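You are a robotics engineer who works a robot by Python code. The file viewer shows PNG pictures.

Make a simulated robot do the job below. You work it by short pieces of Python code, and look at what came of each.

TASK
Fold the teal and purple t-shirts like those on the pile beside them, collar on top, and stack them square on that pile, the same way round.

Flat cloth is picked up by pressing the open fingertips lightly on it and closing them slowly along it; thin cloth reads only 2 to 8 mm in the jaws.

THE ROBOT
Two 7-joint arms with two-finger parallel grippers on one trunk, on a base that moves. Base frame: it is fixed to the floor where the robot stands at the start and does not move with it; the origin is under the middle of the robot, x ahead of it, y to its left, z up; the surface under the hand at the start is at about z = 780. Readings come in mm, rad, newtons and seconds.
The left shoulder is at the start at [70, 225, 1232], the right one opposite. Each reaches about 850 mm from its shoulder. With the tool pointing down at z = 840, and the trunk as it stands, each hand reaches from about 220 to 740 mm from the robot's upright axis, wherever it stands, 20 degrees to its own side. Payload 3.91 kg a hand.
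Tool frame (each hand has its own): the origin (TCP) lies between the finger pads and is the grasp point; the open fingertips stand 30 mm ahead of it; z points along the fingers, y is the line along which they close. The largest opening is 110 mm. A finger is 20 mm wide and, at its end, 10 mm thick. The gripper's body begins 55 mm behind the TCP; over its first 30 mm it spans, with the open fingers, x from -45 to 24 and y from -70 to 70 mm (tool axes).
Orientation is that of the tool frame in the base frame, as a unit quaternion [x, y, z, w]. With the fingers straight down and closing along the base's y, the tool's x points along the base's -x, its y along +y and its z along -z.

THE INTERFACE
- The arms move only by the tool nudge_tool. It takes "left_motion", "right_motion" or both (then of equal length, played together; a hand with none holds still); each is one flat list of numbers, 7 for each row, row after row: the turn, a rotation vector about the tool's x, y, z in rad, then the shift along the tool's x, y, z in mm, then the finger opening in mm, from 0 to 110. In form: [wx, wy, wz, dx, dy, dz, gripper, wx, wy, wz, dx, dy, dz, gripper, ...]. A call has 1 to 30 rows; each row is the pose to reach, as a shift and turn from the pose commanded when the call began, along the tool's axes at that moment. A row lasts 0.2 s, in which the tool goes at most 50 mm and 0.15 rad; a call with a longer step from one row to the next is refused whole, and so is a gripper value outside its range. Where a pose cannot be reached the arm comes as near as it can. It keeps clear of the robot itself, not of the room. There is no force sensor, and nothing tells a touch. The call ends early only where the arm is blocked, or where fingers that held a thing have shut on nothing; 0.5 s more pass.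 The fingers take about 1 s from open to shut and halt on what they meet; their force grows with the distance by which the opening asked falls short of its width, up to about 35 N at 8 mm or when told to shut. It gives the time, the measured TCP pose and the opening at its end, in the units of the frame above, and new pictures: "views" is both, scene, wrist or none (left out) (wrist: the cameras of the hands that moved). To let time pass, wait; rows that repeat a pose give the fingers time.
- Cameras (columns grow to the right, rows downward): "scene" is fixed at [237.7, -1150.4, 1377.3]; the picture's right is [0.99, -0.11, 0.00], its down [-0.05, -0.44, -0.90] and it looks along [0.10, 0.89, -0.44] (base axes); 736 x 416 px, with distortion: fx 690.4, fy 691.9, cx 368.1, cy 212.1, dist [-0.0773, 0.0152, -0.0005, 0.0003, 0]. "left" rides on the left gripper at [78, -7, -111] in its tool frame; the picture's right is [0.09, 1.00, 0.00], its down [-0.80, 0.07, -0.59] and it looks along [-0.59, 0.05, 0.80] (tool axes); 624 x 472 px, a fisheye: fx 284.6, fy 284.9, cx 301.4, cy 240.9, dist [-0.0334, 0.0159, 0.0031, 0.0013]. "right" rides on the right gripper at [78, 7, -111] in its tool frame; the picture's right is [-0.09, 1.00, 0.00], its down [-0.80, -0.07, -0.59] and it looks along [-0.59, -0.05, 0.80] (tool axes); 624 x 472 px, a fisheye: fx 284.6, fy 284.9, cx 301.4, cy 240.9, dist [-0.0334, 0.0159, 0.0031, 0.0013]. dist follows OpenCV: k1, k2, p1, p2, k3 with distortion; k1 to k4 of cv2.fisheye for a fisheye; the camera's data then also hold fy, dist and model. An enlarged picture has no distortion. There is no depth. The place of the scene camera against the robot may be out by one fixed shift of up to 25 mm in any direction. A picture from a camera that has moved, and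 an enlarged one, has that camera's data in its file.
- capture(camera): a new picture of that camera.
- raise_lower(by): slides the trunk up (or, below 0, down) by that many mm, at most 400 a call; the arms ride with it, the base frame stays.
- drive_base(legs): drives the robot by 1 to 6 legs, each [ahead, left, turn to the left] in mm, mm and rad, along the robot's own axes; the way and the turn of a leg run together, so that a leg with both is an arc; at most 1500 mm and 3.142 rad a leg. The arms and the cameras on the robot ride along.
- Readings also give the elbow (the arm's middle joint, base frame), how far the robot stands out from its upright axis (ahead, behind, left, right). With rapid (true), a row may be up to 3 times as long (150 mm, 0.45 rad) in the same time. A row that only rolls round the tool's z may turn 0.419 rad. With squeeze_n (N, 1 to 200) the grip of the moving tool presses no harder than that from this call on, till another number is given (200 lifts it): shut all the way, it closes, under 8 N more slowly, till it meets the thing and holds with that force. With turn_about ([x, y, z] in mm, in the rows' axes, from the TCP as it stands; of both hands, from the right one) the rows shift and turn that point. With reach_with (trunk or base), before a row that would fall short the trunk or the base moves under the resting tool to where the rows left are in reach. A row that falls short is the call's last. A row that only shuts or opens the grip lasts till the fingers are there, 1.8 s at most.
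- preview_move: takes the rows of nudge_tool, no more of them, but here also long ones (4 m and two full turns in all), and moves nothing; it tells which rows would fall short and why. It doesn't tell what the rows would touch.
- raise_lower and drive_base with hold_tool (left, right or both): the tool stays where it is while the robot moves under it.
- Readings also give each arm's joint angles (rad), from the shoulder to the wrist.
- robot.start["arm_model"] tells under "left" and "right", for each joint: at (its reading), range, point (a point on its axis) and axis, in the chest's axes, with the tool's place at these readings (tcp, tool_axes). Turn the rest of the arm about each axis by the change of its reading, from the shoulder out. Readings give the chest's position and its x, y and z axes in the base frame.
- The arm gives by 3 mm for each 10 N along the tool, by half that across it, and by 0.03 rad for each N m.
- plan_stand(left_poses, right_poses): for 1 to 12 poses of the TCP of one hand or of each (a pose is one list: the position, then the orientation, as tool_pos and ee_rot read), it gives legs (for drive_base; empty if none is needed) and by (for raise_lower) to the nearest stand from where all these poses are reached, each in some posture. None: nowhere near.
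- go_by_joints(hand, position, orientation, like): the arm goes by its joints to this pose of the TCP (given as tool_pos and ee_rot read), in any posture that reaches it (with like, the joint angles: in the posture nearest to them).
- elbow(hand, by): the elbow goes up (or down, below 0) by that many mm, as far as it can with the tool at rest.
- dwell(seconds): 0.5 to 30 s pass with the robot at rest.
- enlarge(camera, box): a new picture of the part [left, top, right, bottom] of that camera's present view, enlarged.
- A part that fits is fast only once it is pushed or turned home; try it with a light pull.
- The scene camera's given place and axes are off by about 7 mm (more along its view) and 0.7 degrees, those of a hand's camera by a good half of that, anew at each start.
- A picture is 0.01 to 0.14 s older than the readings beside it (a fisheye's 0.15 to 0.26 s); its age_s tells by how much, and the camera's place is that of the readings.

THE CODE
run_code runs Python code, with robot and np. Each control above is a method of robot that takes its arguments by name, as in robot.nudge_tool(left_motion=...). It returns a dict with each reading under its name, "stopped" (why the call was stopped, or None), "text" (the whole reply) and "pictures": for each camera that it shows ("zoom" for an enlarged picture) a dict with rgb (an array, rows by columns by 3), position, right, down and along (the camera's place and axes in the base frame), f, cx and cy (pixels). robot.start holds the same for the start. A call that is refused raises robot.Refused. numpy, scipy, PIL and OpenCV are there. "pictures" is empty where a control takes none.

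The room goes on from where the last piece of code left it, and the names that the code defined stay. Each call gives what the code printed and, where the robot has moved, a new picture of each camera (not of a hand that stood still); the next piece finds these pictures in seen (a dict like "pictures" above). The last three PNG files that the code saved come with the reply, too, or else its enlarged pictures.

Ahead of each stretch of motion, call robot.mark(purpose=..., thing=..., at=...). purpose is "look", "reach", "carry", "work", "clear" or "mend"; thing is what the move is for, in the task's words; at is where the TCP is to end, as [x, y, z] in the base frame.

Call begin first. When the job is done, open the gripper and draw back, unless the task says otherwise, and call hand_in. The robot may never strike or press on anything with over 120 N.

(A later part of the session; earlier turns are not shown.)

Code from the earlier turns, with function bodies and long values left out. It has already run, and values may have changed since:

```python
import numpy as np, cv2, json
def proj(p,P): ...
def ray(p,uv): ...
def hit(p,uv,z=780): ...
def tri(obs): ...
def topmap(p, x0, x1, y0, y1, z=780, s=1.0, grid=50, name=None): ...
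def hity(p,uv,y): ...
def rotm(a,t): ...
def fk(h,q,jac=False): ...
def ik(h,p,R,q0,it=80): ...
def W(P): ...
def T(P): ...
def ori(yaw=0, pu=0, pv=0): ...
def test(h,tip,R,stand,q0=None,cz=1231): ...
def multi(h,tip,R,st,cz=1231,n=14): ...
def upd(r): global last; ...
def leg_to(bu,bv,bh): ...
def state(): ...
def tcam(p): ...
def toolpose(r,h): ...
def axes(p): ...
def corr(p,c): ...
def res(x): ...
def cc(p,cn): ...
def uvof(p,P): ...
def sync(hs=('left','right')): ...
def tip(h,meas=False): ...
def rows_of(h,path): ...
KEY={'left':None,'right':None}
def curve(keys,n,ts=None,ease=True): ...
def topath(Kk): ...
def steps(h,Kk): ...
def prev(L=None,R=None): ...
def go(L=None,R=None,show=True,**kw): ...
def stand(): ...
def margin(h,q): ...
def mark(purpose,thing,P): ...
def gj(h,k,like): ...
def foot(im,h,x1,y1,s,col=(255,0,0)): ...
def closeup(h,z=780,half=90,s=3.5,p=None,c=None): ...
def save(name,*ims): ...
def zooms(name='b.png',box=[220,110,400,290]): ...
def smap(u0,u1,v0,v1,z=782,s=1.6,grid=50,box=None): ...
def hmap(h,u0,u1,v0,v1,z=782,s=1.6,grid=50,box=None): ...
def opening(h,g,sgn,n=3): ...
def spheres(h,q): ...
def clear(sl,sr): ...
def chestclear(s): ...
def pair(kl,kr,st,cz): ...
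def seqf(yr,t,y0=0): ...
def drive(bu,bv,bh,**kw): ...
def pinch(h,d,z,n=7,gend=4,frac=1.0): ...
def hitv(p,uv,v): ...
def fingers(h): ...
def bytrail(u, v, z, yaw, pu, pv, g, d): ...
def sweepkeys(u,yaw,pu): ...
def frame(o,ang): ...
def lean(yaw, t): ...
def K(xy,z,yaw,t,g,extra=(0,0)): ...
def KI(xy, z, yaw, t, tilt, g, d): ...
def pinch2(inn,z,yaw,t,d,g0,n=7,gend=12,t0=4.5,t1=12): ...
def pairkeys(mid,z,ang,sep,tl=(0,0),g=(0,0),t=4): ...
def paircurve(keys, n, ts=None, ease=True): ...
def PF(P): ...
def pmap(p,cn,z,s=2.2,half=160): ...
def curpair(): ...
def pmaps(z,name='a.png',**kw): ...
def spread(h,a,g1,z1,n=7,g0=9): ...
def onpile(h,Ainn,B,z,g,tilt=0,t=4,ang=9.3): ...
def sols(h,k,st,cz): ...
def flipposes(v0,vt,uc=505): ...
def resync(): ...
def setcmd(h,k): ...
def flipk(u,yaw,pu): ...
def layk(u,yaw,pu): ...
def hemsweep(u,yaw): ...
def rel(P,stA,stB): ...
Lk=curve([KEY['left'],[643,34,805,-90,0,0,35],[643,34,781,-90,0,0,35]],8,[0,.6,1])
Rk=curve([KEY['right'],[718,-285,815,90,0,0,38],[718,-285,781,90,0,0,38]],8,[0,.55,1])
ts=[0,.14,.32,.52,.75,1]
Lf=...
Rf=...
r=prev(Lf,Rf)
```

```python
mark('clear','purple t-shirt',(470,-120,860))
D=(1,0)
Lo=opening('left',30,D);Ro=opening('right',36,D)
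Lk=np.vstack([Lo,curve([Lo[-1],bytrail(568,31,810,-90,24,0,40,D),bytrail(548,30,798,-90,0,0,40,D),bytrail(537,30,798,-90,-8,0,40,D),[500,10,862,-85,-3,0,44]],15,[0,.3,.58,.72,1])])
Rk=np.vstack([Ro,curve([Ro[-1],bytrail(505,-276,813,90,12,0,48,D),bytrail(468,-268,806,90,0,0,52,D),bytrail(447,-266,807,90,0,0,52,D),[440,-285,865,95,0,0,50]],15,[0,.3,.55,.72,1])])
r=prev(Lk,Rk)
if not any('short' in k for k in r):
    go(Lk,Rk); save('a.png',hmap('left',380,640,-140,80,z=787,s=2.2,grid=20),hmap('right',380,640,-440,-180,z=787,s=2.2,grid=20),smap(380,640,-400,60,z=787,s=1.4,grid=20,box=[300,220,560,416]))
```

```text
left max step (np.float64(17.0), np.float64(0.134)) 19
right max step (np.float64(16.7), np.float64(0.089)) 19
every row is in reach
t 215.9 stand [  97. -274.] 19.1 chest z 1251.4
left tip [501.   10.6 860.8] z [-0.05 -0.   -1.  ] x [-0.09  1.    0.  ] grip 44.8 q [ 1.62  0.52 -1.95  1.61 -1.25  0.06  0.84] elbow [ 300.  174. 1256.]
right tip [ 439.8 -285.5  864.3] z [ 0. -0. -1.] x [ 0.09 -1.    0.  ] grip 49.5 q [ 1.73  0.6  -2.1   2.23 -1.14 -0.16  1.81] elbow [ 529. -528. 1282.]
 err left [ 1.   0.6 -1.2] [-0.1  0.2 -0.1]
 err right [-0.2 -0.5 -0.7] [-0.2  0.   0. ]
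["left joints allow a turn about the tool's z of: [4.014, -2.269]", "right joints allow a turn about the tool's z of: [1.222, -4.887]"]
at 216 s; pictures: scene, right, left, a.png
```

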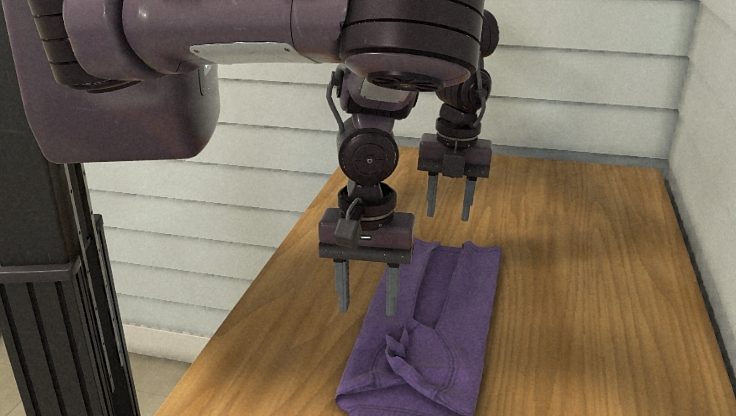

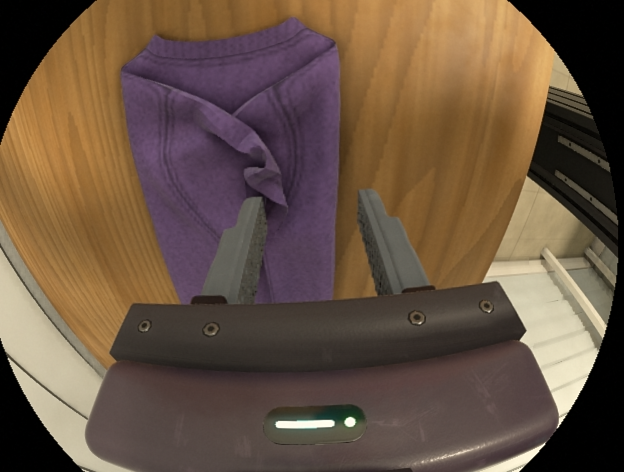

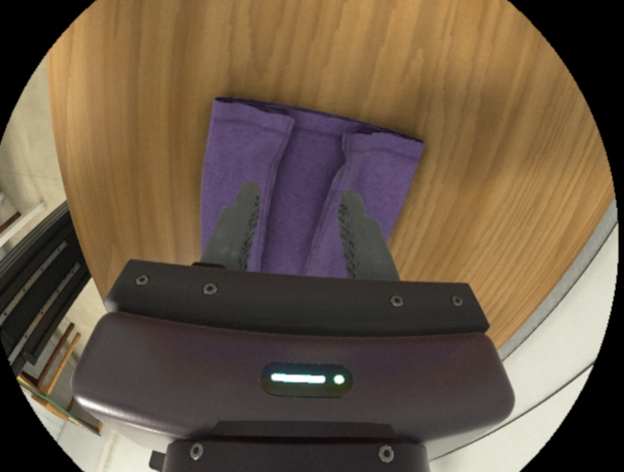

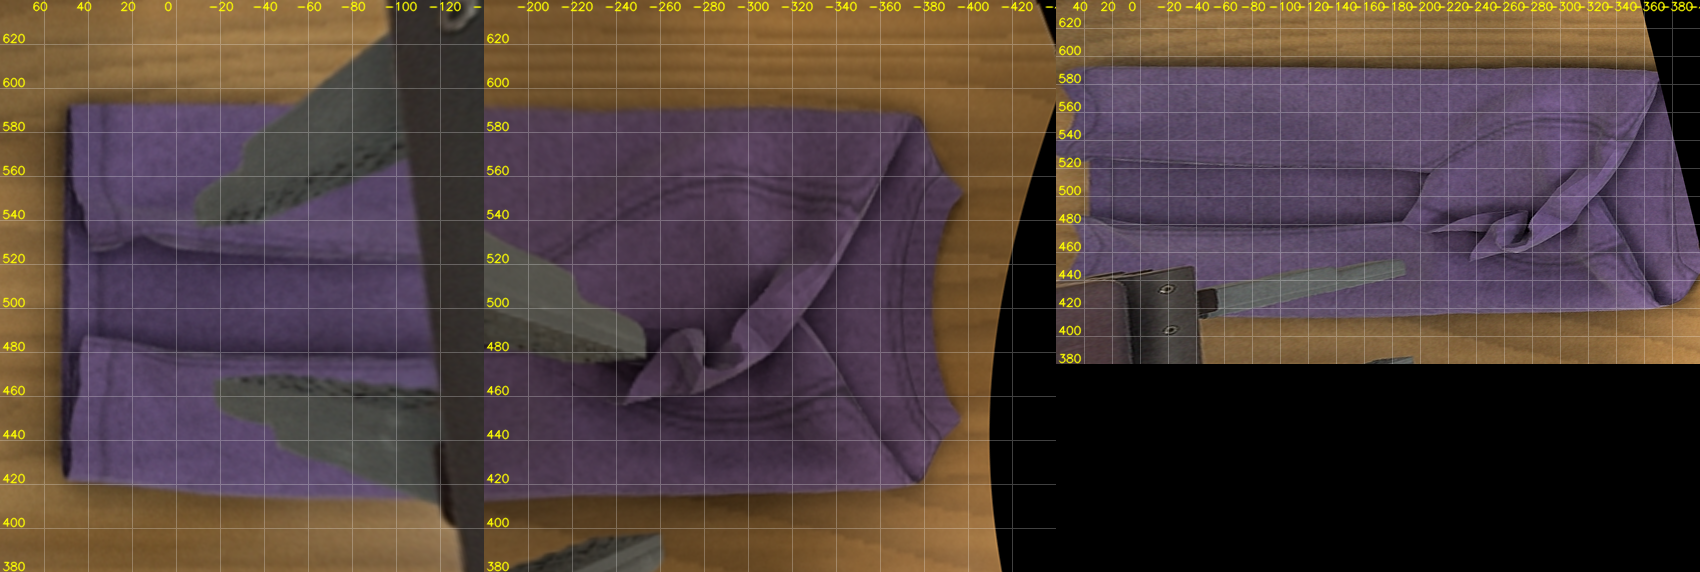

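```python
za=robot.enlarge(camera='scene',box=[340,300,480,410])['pictures']['zoom'];zb=robot.enlarge(camera='right',box=[180,80,340,240])['pictures']['zoom'];save('a.png',za['rgb'],zb['rgb'])
```

```text
at 216 s; pictures: a.png
```

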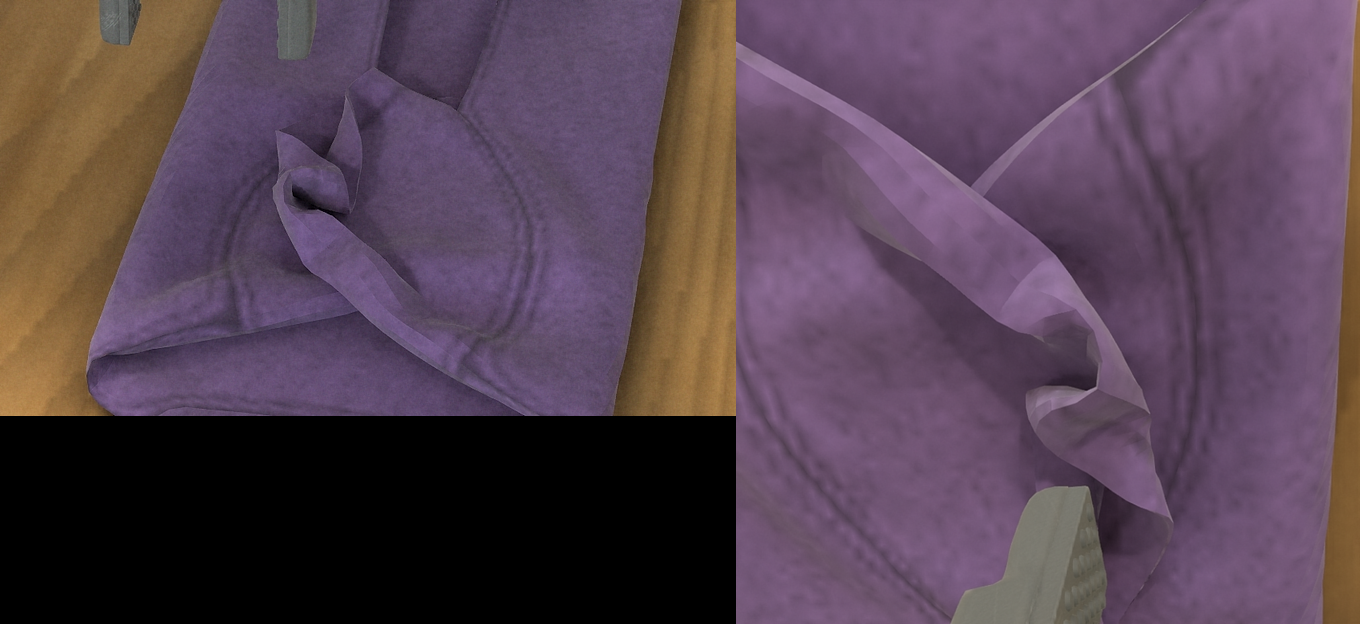

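```python
for a,b in [((277,131),(436,518)),((347,190),(291,402)),((274,190),(414,412))]:
    print(tri([(cc(za,'scene'),a),(cc(zb,'right'),b)]))
```

```text
(array([ 456.  , -247.71,  795.86]), [np.float64(0.9054985934219082), np.float64(0.9054985934219746)])
(array([ 488.29, -279.91,  799.02]), [np.float64(0.9744616555669232), np.float64(0.974461655566894)])
(array([ 460.77, -273.57,  789.53]), [np.float64(0.8619534112981351), np.float64(0.8619534112982827)])
at 216 s; pictures: none, as the robot has not moved
```

```python
mark('reach','purple t-shirt',(504,-350,783))
Rk=curve([KEY['right'],[545,-330,868,145,-3,0,42],[574,-349,830,178,-3,0,36],[574,-350,803,180,-3,0,36]],18,[0,.45,.8,1])
Lk=curve([KEY['left'],[436,-170,875,-45,3,0,42],[434,-337,840,-11,3,0,36],[434,-350,803,-8,3,0,36]],18,[0,.45,.8,1])
r=prev(Lk,Rk)
if not any('short' in k for k in r):
    go(Lk,Rk); save('a.png',closeup('left',z=785,half=70,s=4),closeup('right',z=785,half=70,s=4))
```

```text
left max step (np.float64(41.7), np.float64(0.146)) 18
right max step (np.float64(16.4), np.float64(0.147)) 18
left hand would fall short: row 15, 16, 17, 18 (row 15: the arm would meet the robot's body; short by 10.0 mm and 0.017 rad; the last pose is in reach with the trunk moved by -450.0 mm; with reach_with the robot looks for a place from which the rows are in reach)
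at 216 s; pictures: scene
```

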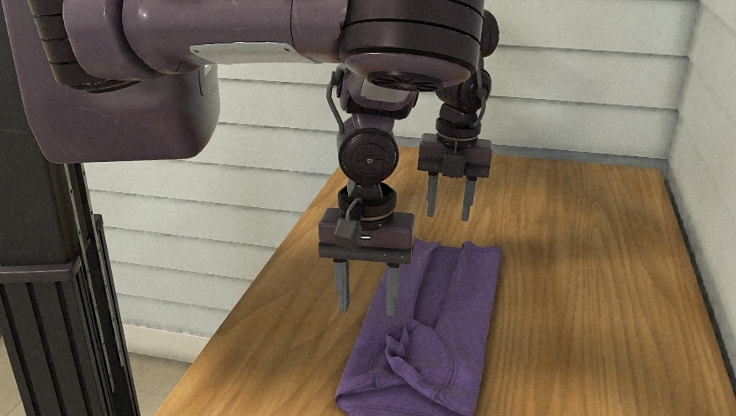

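```python
for pl,pr,pv in((-3,-7,0),(-6,-9,0),(-5,-9,-3)):
    Rk=curve([KEY['right'],[545,-330,868,145,pr,0,42],[574,-349,830,178,pr,0,36],[574,-350,803,180,pr,0,36],[574,-350,782,180,pr,0,36]],21,[0,.4,.7,.88,1])
    Lk=curve([KEY['left'],[436,-170,875,-45,pl,0,42],[434,-337,840,-11,pl,pv,36],[434,-350,803,-8,pl,pv,36],[434,-350,782,-8,pl,pv,36]],21,[0,.4,.7,.88,1])
    print(pl,pr,pv);r=prev(Lk,Rk)
```

```text
-3 -7 0
left max step (np.float64(42.8), np.float64(0.149)) 21
right max step (np.float64(15.5), np.float64(0.148)) 21
left hand would fall short: row 14, 15, 16, 17, 18, 19, 20, 21 (row 14: the arm would meet the robot's body; short by 6.0 mm and 0.017 rad; the last pose is in reach with the trunk moved by -450.0 mm; with reach_with the robot looks for a place from which the rows are in reach)
-6 -9 0
left max step (np.float64(42.8), np.float64(0.149)) 21
right max step (np.float64(15.6), np.float64(0.148)) 21
left hand would fall short: row 14, 15, 16, 17, 18, 19, 20, 21 (row 14: the arm would meet the robot's body; short by 11.0 mm and 0.035 rad; the last pose is in reach with the trunk moved by -500.0 mm; with reach_with the robot looks for a place from which the rows are in reach)
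-5 -9 -3
left max step (np.float64(42.4), np.float64(0.149)) 21
right max step (np.float64(15.6), np.float64(0.148)) 21
left hand would fall short: row 16, 17, 18, 19, 20, 21 (row 16: the arm would meet the robot's body; short by 9.0 mm and 0.017 rad; the last pose is in reach with the trunk moved by -450.0 mm; with reach_with the robot looks for a place from which the rows are in reach)
at 216 s; pictures: scene
```

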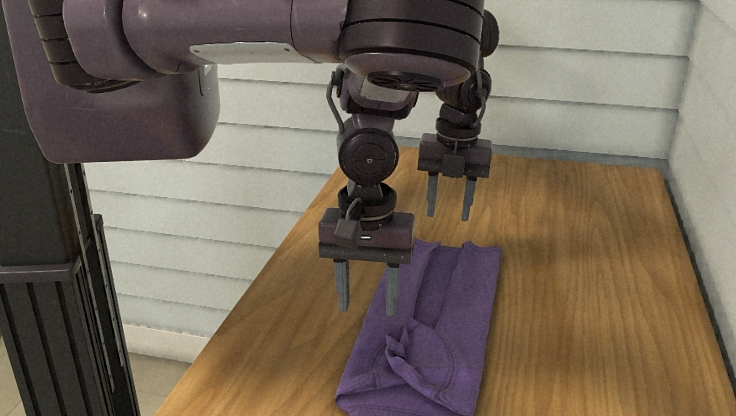

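```python
drive(98,-322,21)
Rk=curve([KEY['right'],[548,-340,868,145,-3,0,42],[574,-349,830,178,-3,0,36],[574,-350,803,180,-3,0,36]],18,[0,.45,.8,1])
Lk=curve([KEY['left'],[436,-190,875,-45,3,0,42],[434,-337,840,-11,3,0,36],[434,-350,803,-8,3,0,36]],18,[0,.45,.8,1])
r=prev(Lk,Rk)
if not any('short' in k for k in r):
    go(Lk,Rk); save('a.png',closeup('left',z=785,half=70,s=4),closeup('right',z=785,half=70,s=4))
```

```text
t 217.4 stand [  96. -326.] 21.0 chest z 1251.4
left tip [492.5 -25.8 861.3] z [-0.05 -0.   -1.  ] x [-0.12  0.99  0.  ] grip 44.8 q [ 1.62  0.52 -1.95  1.62 -1.25  0.06  0.84] elbow [ 286.  132. 1256.]
right tip [ 441.7 -323.8  864. ] z [-0.  0. -1.] x [ 0.12 -0.99 -0.  ] grip 49.5 q [ 1.73  0.6  -2.1   2.23 -1.13 -0.16  1.8 ] elbow [ 538. -563. 1281.]
{'left': array([492.51, -25.83, 861.34, -83.16,  -3.05,  -0.14,  44.  ]), 'right': array([ 441.7 , -323.76,  864.  ,   96.76,   -0.2 ,    0.12,   50.  ])}
left max step (np.float64(36.6), np.float64(0.145)) 18
right max step (np.float64(15.6), np.float64(0.146)) 18
every row is in reach
t 222.0 stand [  96. -326.] 21.1 chest z 1251.3
left tip [ 433.8 -349.8  803.1] z [ 0.05  0.   -1.  ] x [-0.99  0.15 -0.05] grip 37.0 q [ 1.38 -0.28 -1.93  1.48 -1.24 -0.21  2.82] elbow [ 377.  -82. 1191.]
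right tip [ 574.3 -349.   803.3] z [-0.05 -0.   -1.  ] x [ 1.   -0.   -0.05] grip 36.5 q [ 1.64  0.67 -2.18  1.75 -1.    0.   -0.15] elbow [ 535. -582. 1256.]
 err left [-0.2  0.2  0.1] [ 0.1 -0.  -0.4]
 err right [0.3 1.  0.3] [-0.2  0.2 -0.1]
["left joints allow a turn about the tool's z of: [1.222, -0.349]", "right joints allow a turn about the tool's z of: [3.316, -2.967]"]
at 222 s; pictures: scene, right, left, a.png
```

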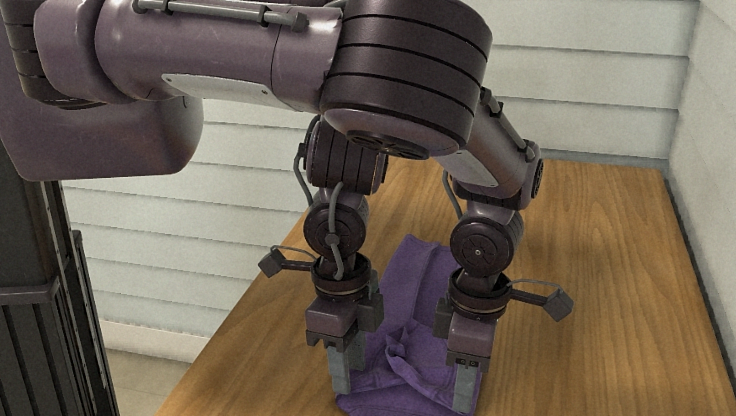

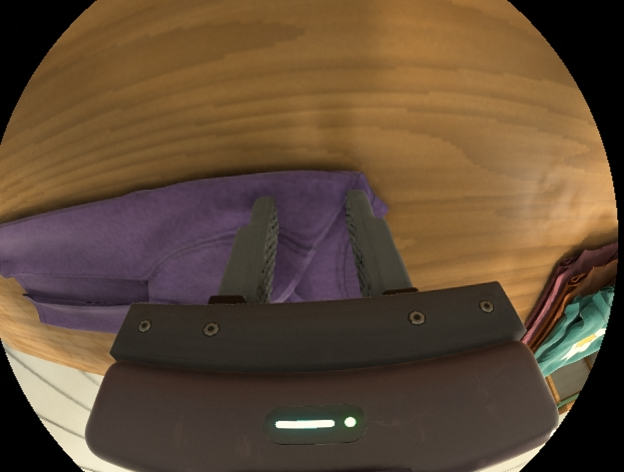

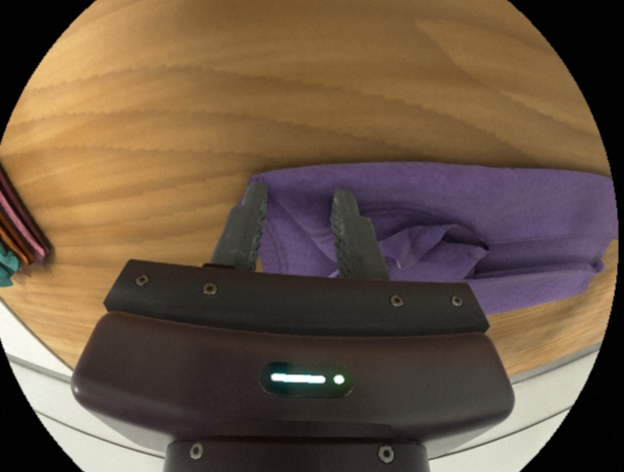

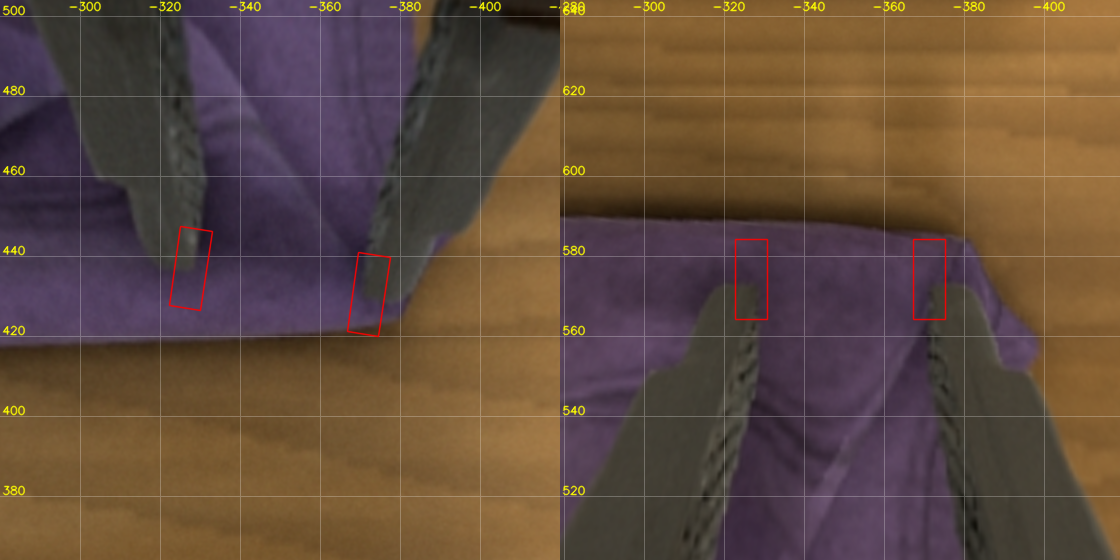

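```python
go(curve([KEY['left'],[436,-351,781,-8,3,0,36]],4),curve([KEY['right'],[573,-352,781,180,-3,0,36]],4),show=False)
print((tip('left',True)-tip('left')).round(1),(tip('right',True)-tip('right')).round(1))
mark('work','purple t-shirt',(504,-15,806))
go(pinch('left',(0.14,0.99),781,n=4),pinch('right',(0,1),781,n=4));Z=zooms()
```

```text
[-0.7 -0.   3.3] [0.2 2.1 3.2]
t 224.7 stand [  96. -326.] 21.0 chest z 1251.2
left tip [ 437.7 -336.7  784.4] z [ 0.05 -0.01 -1.  ] x [-0.99  0.14 -0.05] grip 8.5 q [ 1.32 -0.22 -1.93  1.45 -1.23 -0.26  2.74] elbow [ 372.  -68. 1172.]
right tip [ 573.4 -334.7  784.1] z [-0.05  0.   -1.  ] x [ 1.   -0.   -0.05] grip 4.0 q [ 1.54  0.63 -2.12  1.67 -1.01 -0.03 -0.18] elbow [ 538. -571. 1234.]
 err left [-0.6 -1.6  3.4] [-0.3  0.3 -0.1]
 err right [0.4 1.3 3.1] [ 0.1  0.1 -0.1]
["left joints allow a turn about the tool's z of: [1.571, -0.349]", "right joints allow a turn about the tool's z of: [3.316, -2.967]"]
at 225 s; pictures: scene, right, left, b.png
```

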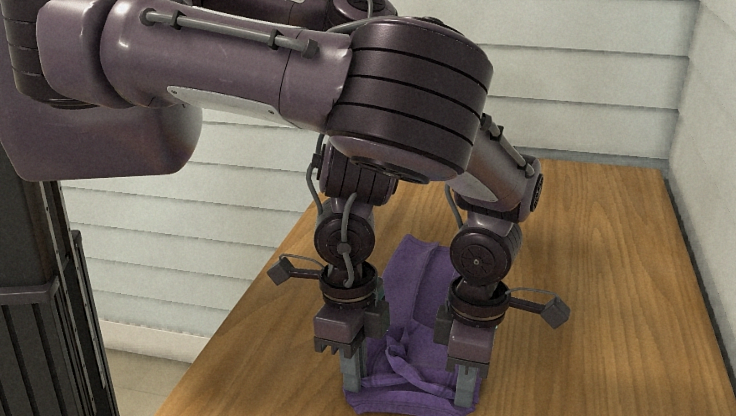

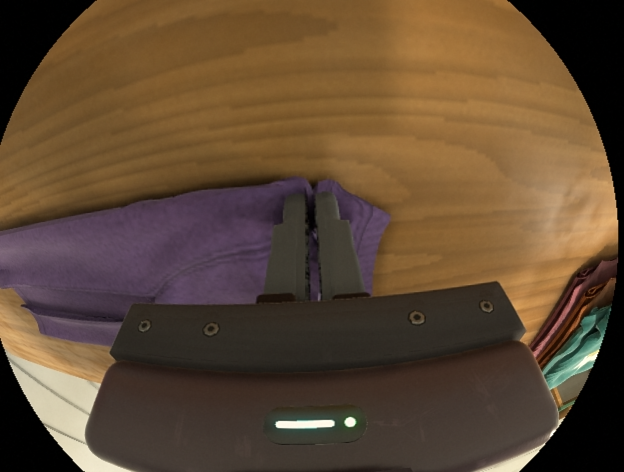

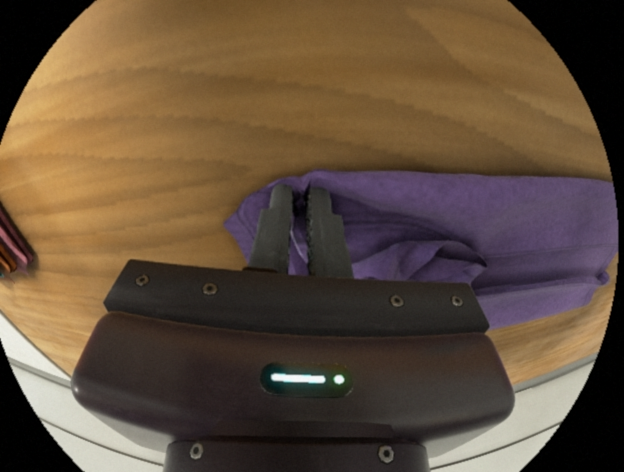

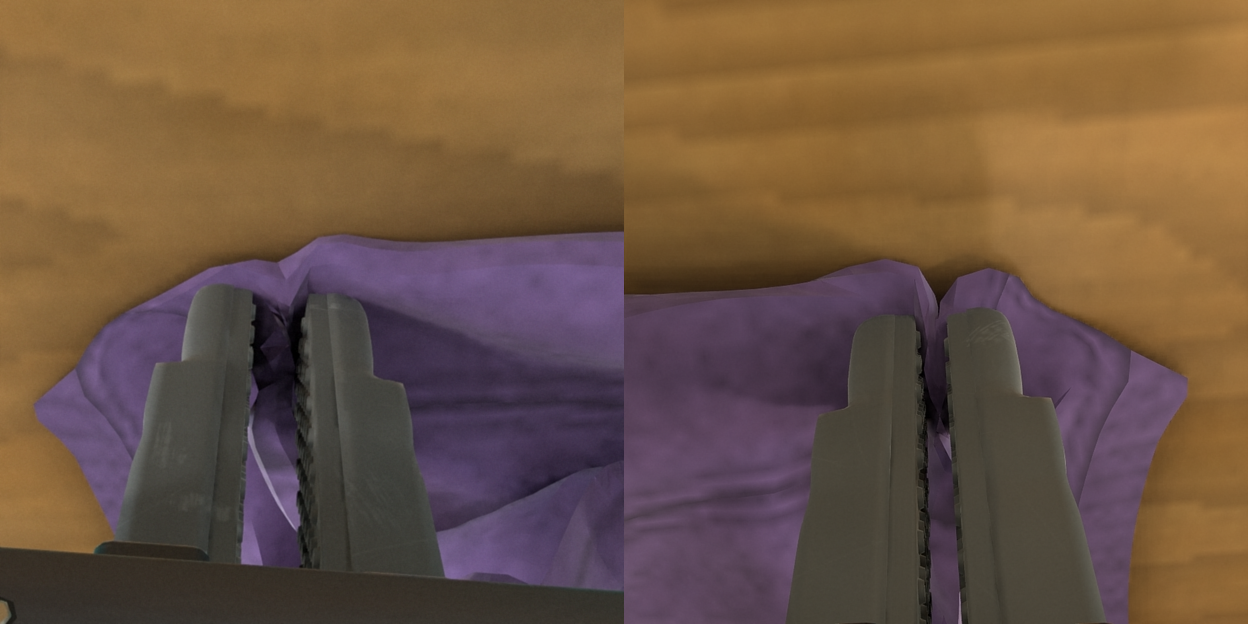

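```python
Lk=curve([KEY['left'],[438,-318,813,-8,3,0,0],[436,-254,880,-8,3,-3,0],[435,-172,940,-8,3,-8,0]],12,[0,.2,.58,1])
Rk=curve([KEY['right'],[573,-319,813,180,-3,0,0],[573,-255,880,180,-3,-3,0],[573,-173,940,180,-3,-8,0]],12,[0,.2,.58,1])
r=prev(Lk,Rk)
if not any('short' in k for k in r):
    go(Lk,Rk)
    print([pair((435,-172,940,-8,3,-8),(573,-172,940,180,-3,-8),st,1251) for st in [(98,-140,32),(98,-160,31)]],[pair((435,-14,806,0,3,-28),(573,-14,806,180,-3,-28),st,1251) for st in [(98,-140,32),(98,-160,31),(104,-150,33)]])
```

```text
left max step (np.float64(27.8), np.float64(0.019)) 12
right max step (np.float64(27.8), np.float64(0.019)) 12
every row is in reach
t 228.2 stand [  96. -326.] 21.1 chest z 1250.7
left tip [ 434.3 -170.7  939.8] z [ 0.05 -0.14 -0.99] x [-0.99  0.13 -0.07] grip 3.5 q [ 1.71  0.48 -1.78  2.07 -1.23  0.04  2.66] elbow [ 293.  123. 1286.]
right tip [ 572.4 -170.7  940. ] z [-0.05 -0.14 -0.99] x [ 1.   -0.01 -0.05] grip 3.8 q [ 1.88  0.04 -2.1   1.35 -1.27  0.47  0.06] elbow [ 511. -399. 1333.]
 err left [-0.7  1.3 -0.2] [-0.2  0.1  0. ]
 err right [-0.6  2.3  0. ] [-0.  -0.3  0. ]
["left joints allow a turn about the tool's z of: [5.934, -0.349]", "right joints allow a turn about the tool's z of: [2.967, -3.316]"]
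['29(2.8,0.0)', '38(2.8,0.1)'] ['46(2.2,-0.0)', '35(2.2,-0.1)', '46(2.2,-0.0)']
at 228 s; pictures: scene, right, left
```

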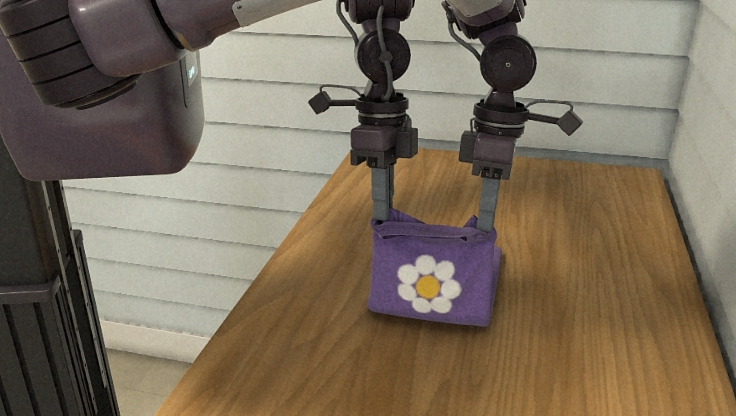

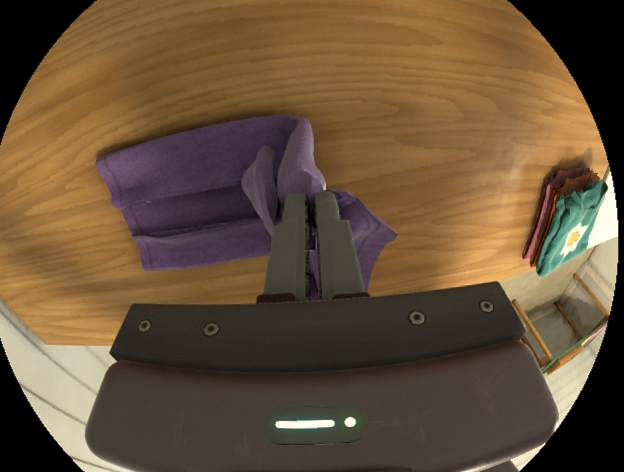

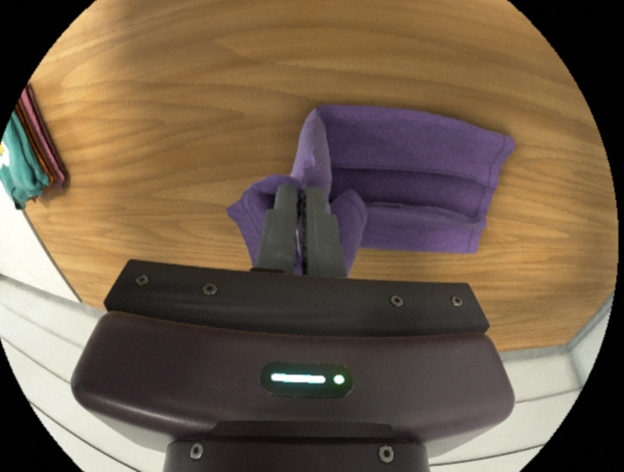

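```python
drive(98,-142,32,hold_tool='both')
save('a.png',hmap('left',380,640,-240,100,z=785,grid=20,s=2),hmap('right',380,640,-240,100,z=785,grid=20,s=2));Z=zooms(box=[170,70,450,310])
```

```text
t 233.2 stand [  99. -137.] 32.5 chest z 1252.2
left tip [ 434.5 -171.   939.8] z [ 0.05 -0.14 -0.99] x [-0.99  0.12 -0.07] grip 3.5 q [ 1.68 -0.32 -1.7   1.63 -1.25  0.06  2.83] elbow [ 332.  141. 1279.]
right tip [ 571.7 -171.3  939.9] z [-0.05 -0.14 -0.99] x [ 1.    0.   -0.05] grip 3.8 q [ 2.1   0.92 -2.29  2.07 -1.32  0.2   0.03] elbow [ 547. -395. 1338.]
{'left': array([ 434.5 , -171.  ,  939.84,   -7.59,    2.96,   -8.1 ,    0.  ]), 'right': array([ 571.71, -171.33,  939.94,  180.46,   -3.08,   -8.14,    0.  ])}
at 233 s; pictures: scene, a.png, b.png
```

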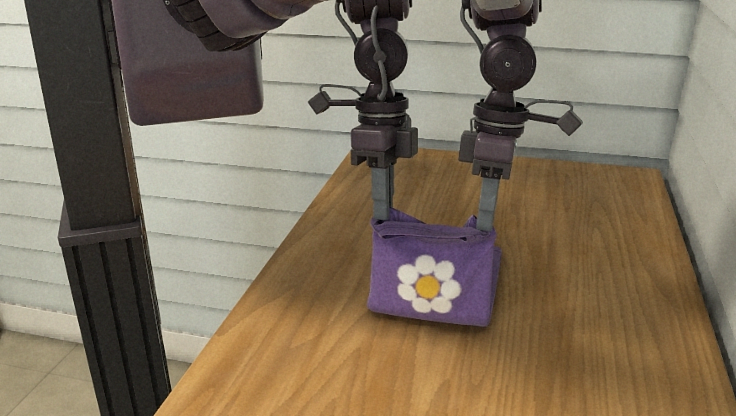

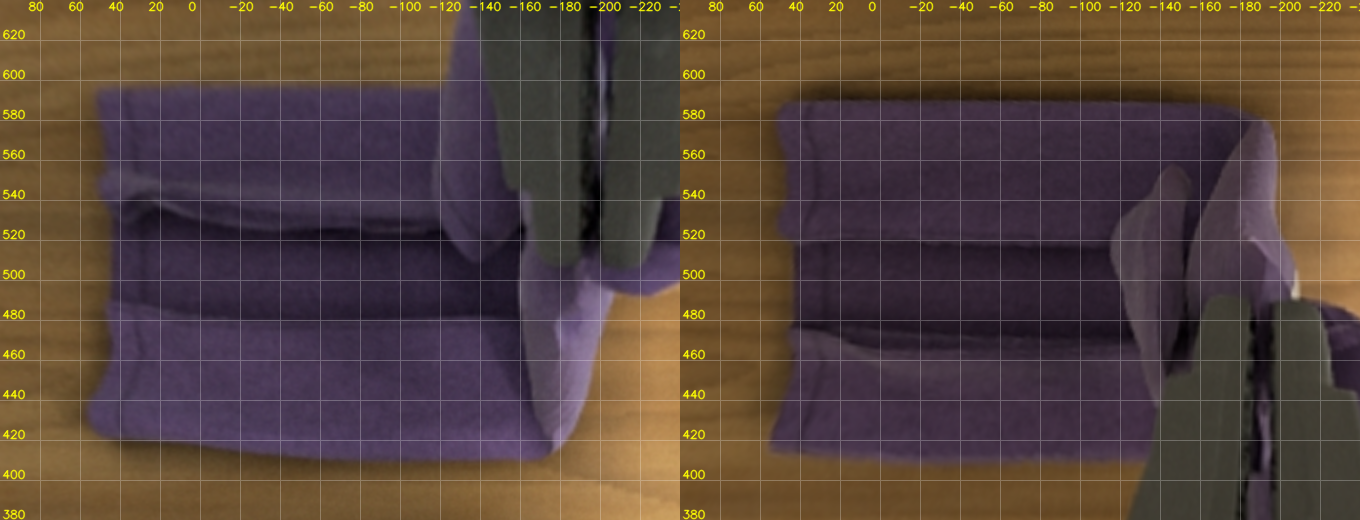

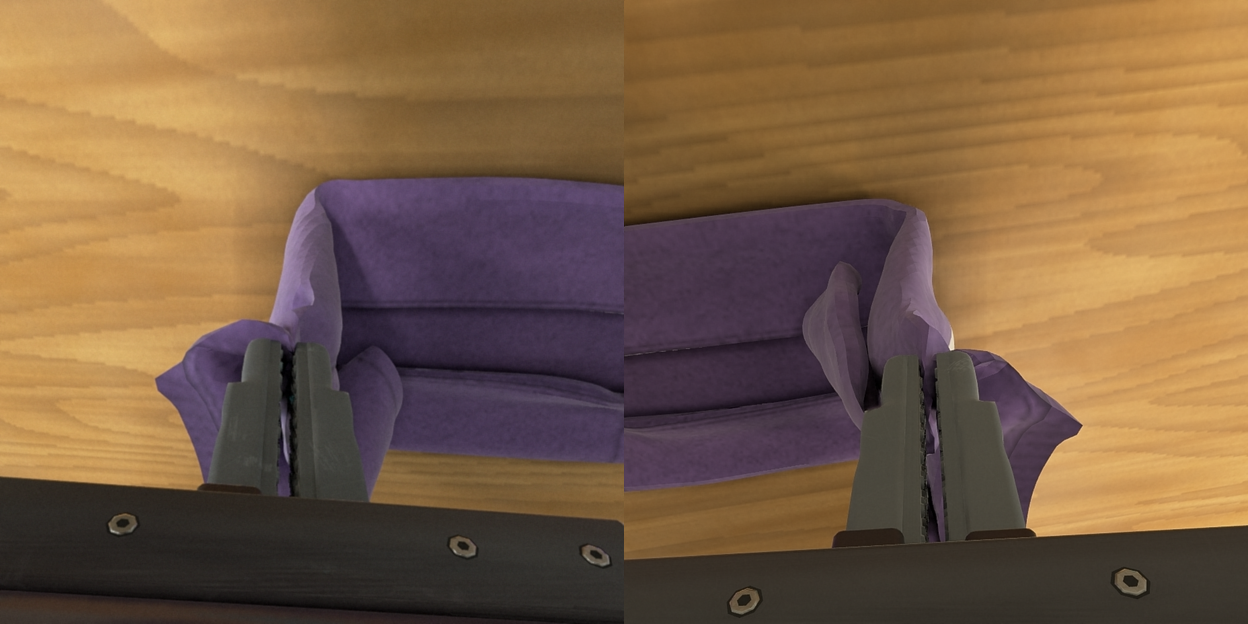

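```python
Lk=curve([KEY['left'],[434,-102,892,-5,3,-16,0],[433,-42,837,-2,3,-24,0],[433,-17,807,0,3,-28,0]],13,[0,.38,.75,1])
Rk=curve([KEY['right'],[572,-102,892,180,-3,-16,0],[571,-42,837,180,-3,-24,0],[571,-17,807,180,-3,-28,0]],13,[0,.38,.75,1])
r=prev(Lk,Rk)
if not any('short' in k for k in r):
    go(Lk,Rk);Z=zooms(box=[180,80,440,320])
    save('a.png',hmap('left',380,640,-220,80,z=795,grid=20,s=2),hmap('right',380,640,-220,80,z=795,grid=20,s=2),smap(380,640,-220,80,z=795,grid=20,s=2,box=[340,200,540,340]))
```

```text
left max step (np.float64(23.9), np.float64(0.042)) 13
right max step (np.float64(23.9), np.float64(0.039)) 13
every row is in reach
t 236.5 stand [  99. -137.] 32.5 chest z 1251.5
left tip [432.7 -14.9 806.6] z [ 0.05 -0.47 -0.88] x [-1.   -0.03 -0.04] grip 3.5 q [ 1.36  0.34 -1.93  1.7  -0.79  0.06  2.33] elbow [ 231.  307. 1184.]
right tip [570.7 -15.  807.4] z [-0.05 -0.47 -0.88] x [ 1.   -0.02 -0.04] grip 3.8 q [ 1.56 -0.03 -2.33  1.06 -1.38  0.43  0.03] elbow [ 518. -113. 1233.]
 err left [-0.3  2.1 -0.4] [0.1 0.2 0.3]
 err right [-0.3  2.   0.4] [-0.1 -0.2  0.1]
["left joints allow a turn about the tool's z of: [5.76, -0.873]", "right joints allow a turn about the tool's z of: [2.967, -3.142]"]
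at 239 s; pictures: scene, right, left, b.png, a.png
```

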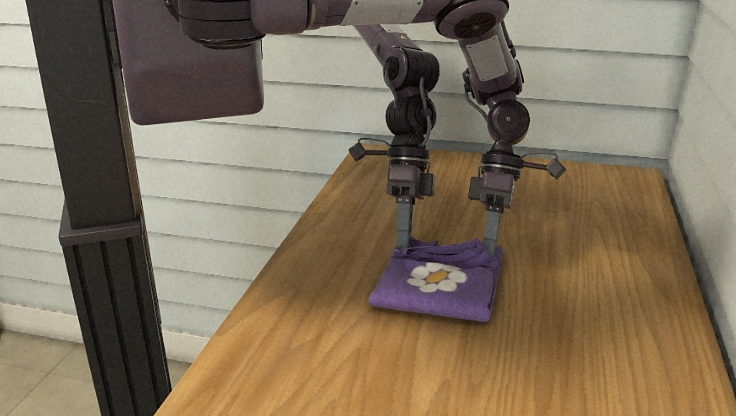

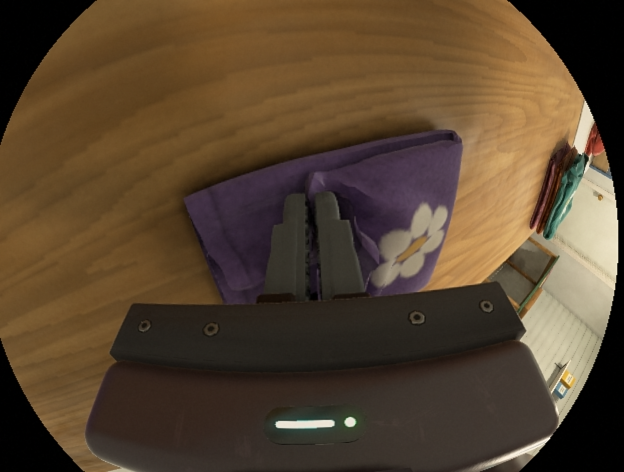

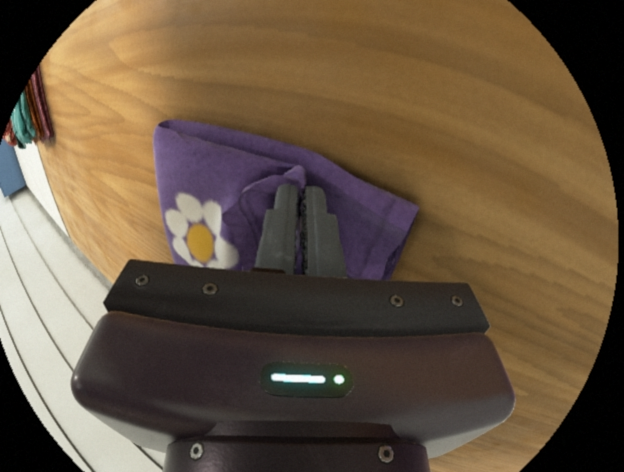

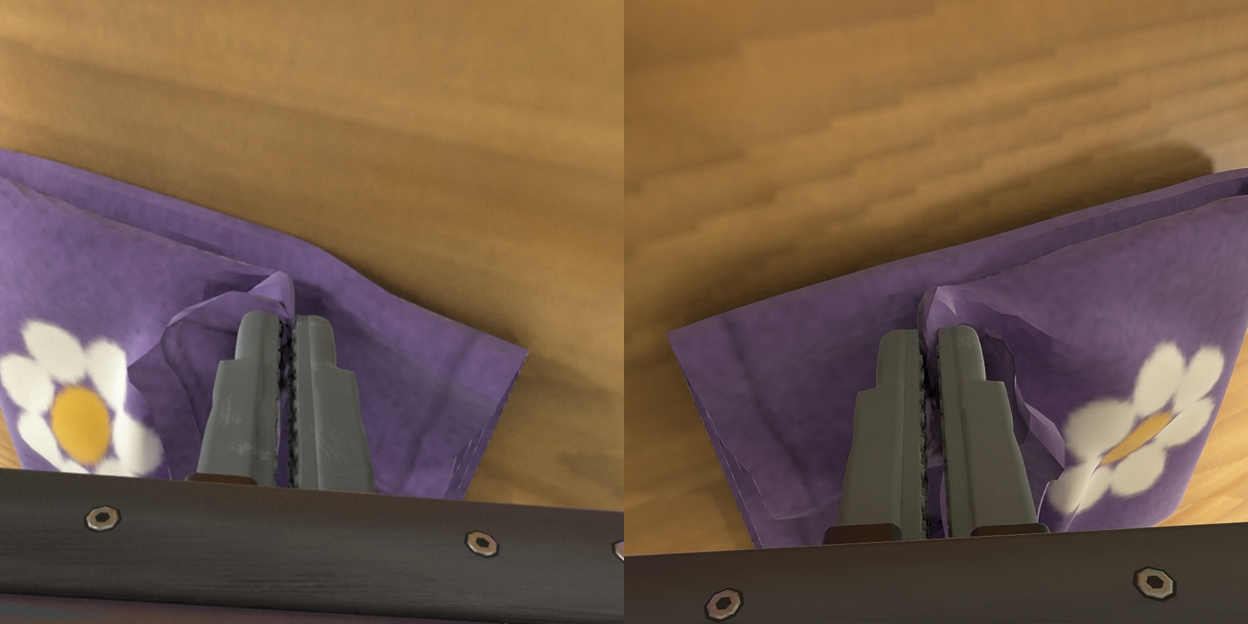

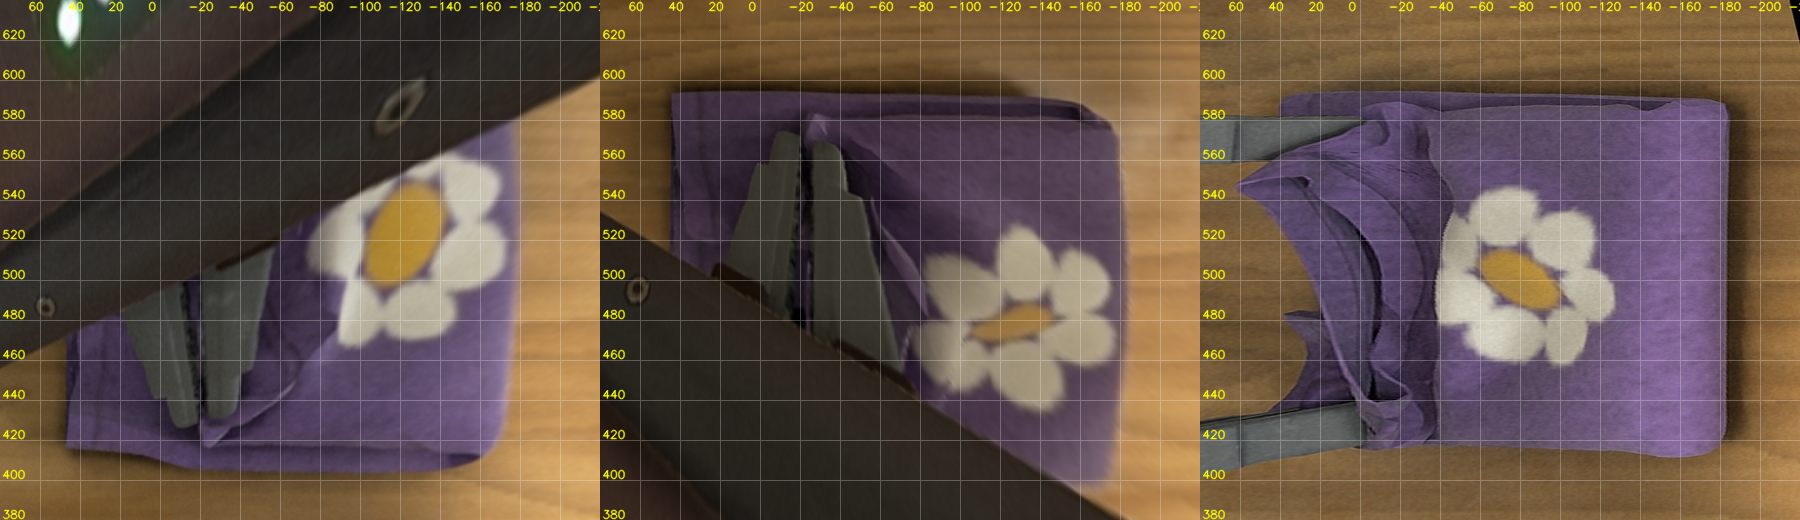

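```python
print(KEY); state()
```

```text
{'left': array([433., -17., 807.,   0.,   3., -28.,   0.]), 'right': array([571., -17., 807., 180.,  -3., -28.,   0.])}
t 236.5 stand [  99. -137.] 32.5 chest z 1251.5
left tip [432.7 -14.9 806.6] z [ 0.05 -0.47 -0.88] x [-1.   -0.03 -0.04] grip 3.5 q [ 1.36  0.34 -1.93  1.7  -0.79  0.06  2.33] elbow [ 231.  307. 1184.]
right tip [570.7 -15.  807.4] z [-0.05 -0.47 -0.88] x [ 1.   -0.02 -0.04] grip 3.8 q [ 1.56 -0.03 -2.33  1.06 -1.38  0.43  0.03] elbow [ 518. -113. 1233.]
at 239 s; pictures: none, as the robot has not moved
```

```python
save('a.png',hmap('left',360,640,-230,110,z=795,s=2.2),hmap('right',360,640,-230,110,z=795,s=2.2))
save('b.png',robot.capture(camera='left')['pictures']['left']['rgb'],robot.capture(camera='right')['pictures']['right']['rgb'])
save('c.png',robot.capture(camera='scene')['pictures']['scene']['rgb'])
print(opening('left',44,(0,-1)).round(1)); print(opening('right',44,(0,-1)).round(1))
```

```text
[[433.  -22.9 810.1   0.    3.  -28.   20. ]
 [433.  -28.8 813.3   0.    3.  -28.   32. ]
 [433.  -34.7 816.4   0.    3.  -28.   44. ]
 [433.  -34.7 816.4   0.    3.  -28.   44. ]]
[[571.  -22.9 810.1 180.   -3.  -28.   20. ]
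 [571.  -28.8 813.3 180.   -3.  -28.   32. ]
 [571.  -34.7 816.4 180.   -3.  -28.   44. ]
 [571.  -34.7 816.4 180.   -3.  -28.   44. ]]
at 240 s; pictures: a.png, b.png, c.png
```

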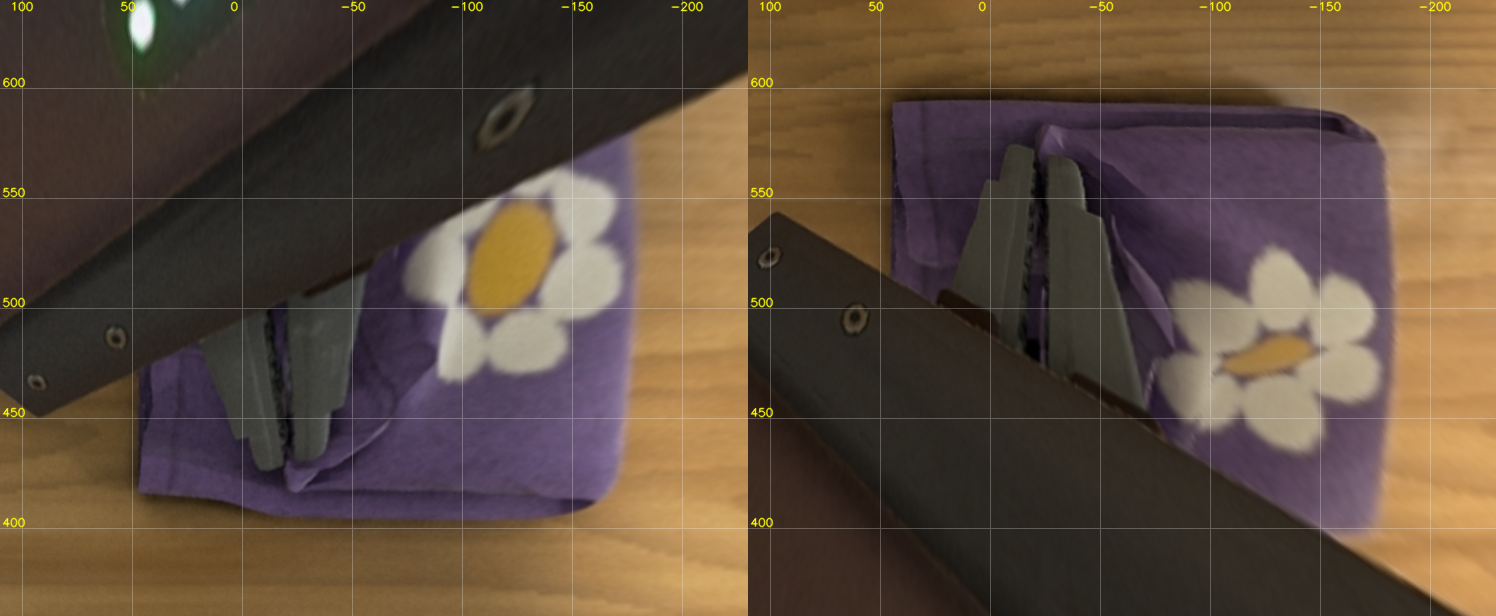

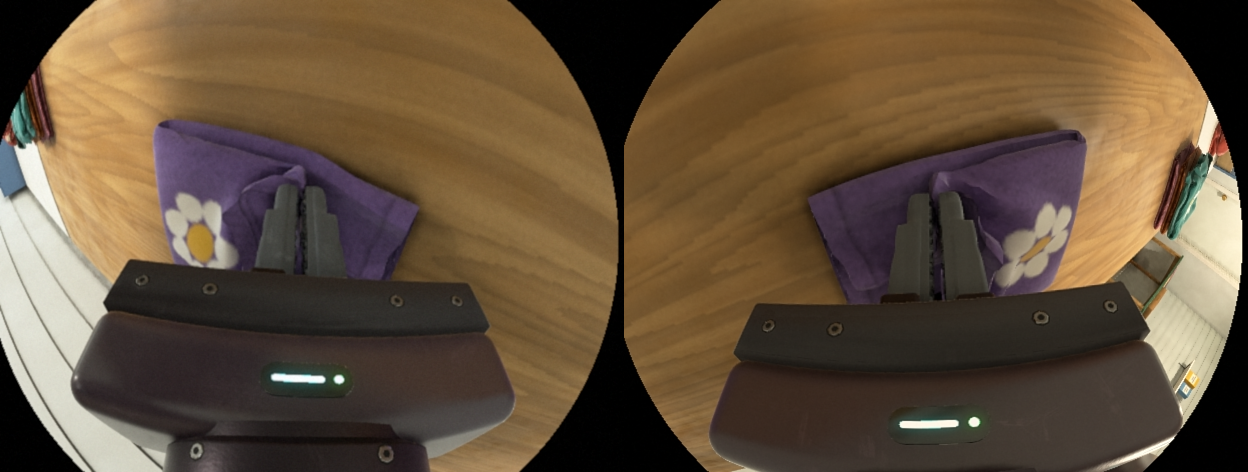

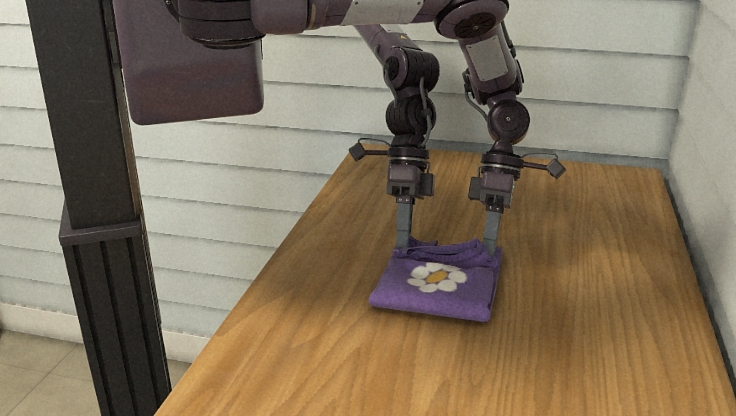

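```python
mark('work','purple t-shirt',(433,-35,816))
go(opening('left',44,(0,-1)),opening('right',44,(0,-1)))
save('a.png',hmap('left',360,640,-230,110,z=800,s=2.2),hmap('right',360,640,-230,110,z=800,s=2.2))
save('c.png',robot.enlarge(camera='scene',box=[350,200,530,335])['pictures']['zoom']['rgb'])
```

```text
t 241.0 stand [  99. -137.] 32.5 chest z 1252.9
left tip [432.1 -33.2 816.4] z [ 0.05 -0.47 -0.88] x [-1.   -0.03 -0.04] grip 43.5 q [ 1.37  0.31 -1.93  1.72 -0.79  0.05  2.38] elbow [ 239.  301. 1189.]
right tip [570.9 -32.5 816. ] z [-0.05 -0.47 -0.88] x [ 1.   -0.02 -0.04] grip 43.8 q [ 1.6   0.03 -2.33  1.17 -1.36  0.42  0.07] elbow [ 529. -128. 1248.]
 err left [-0.9  1.5 -0. ] [-0.   0.2  0.2]
 err right [-0.1  2.1 -0.3] [-0.1 -0.2  0.1]
["left joints allow a turn about the tool's z of: [5.76, -0.873]", "right joints allow a turn about the tool's z of: [2.967, -3.142]"]
at 241 s; pictures: scene, right, left, a.png, c.png
```

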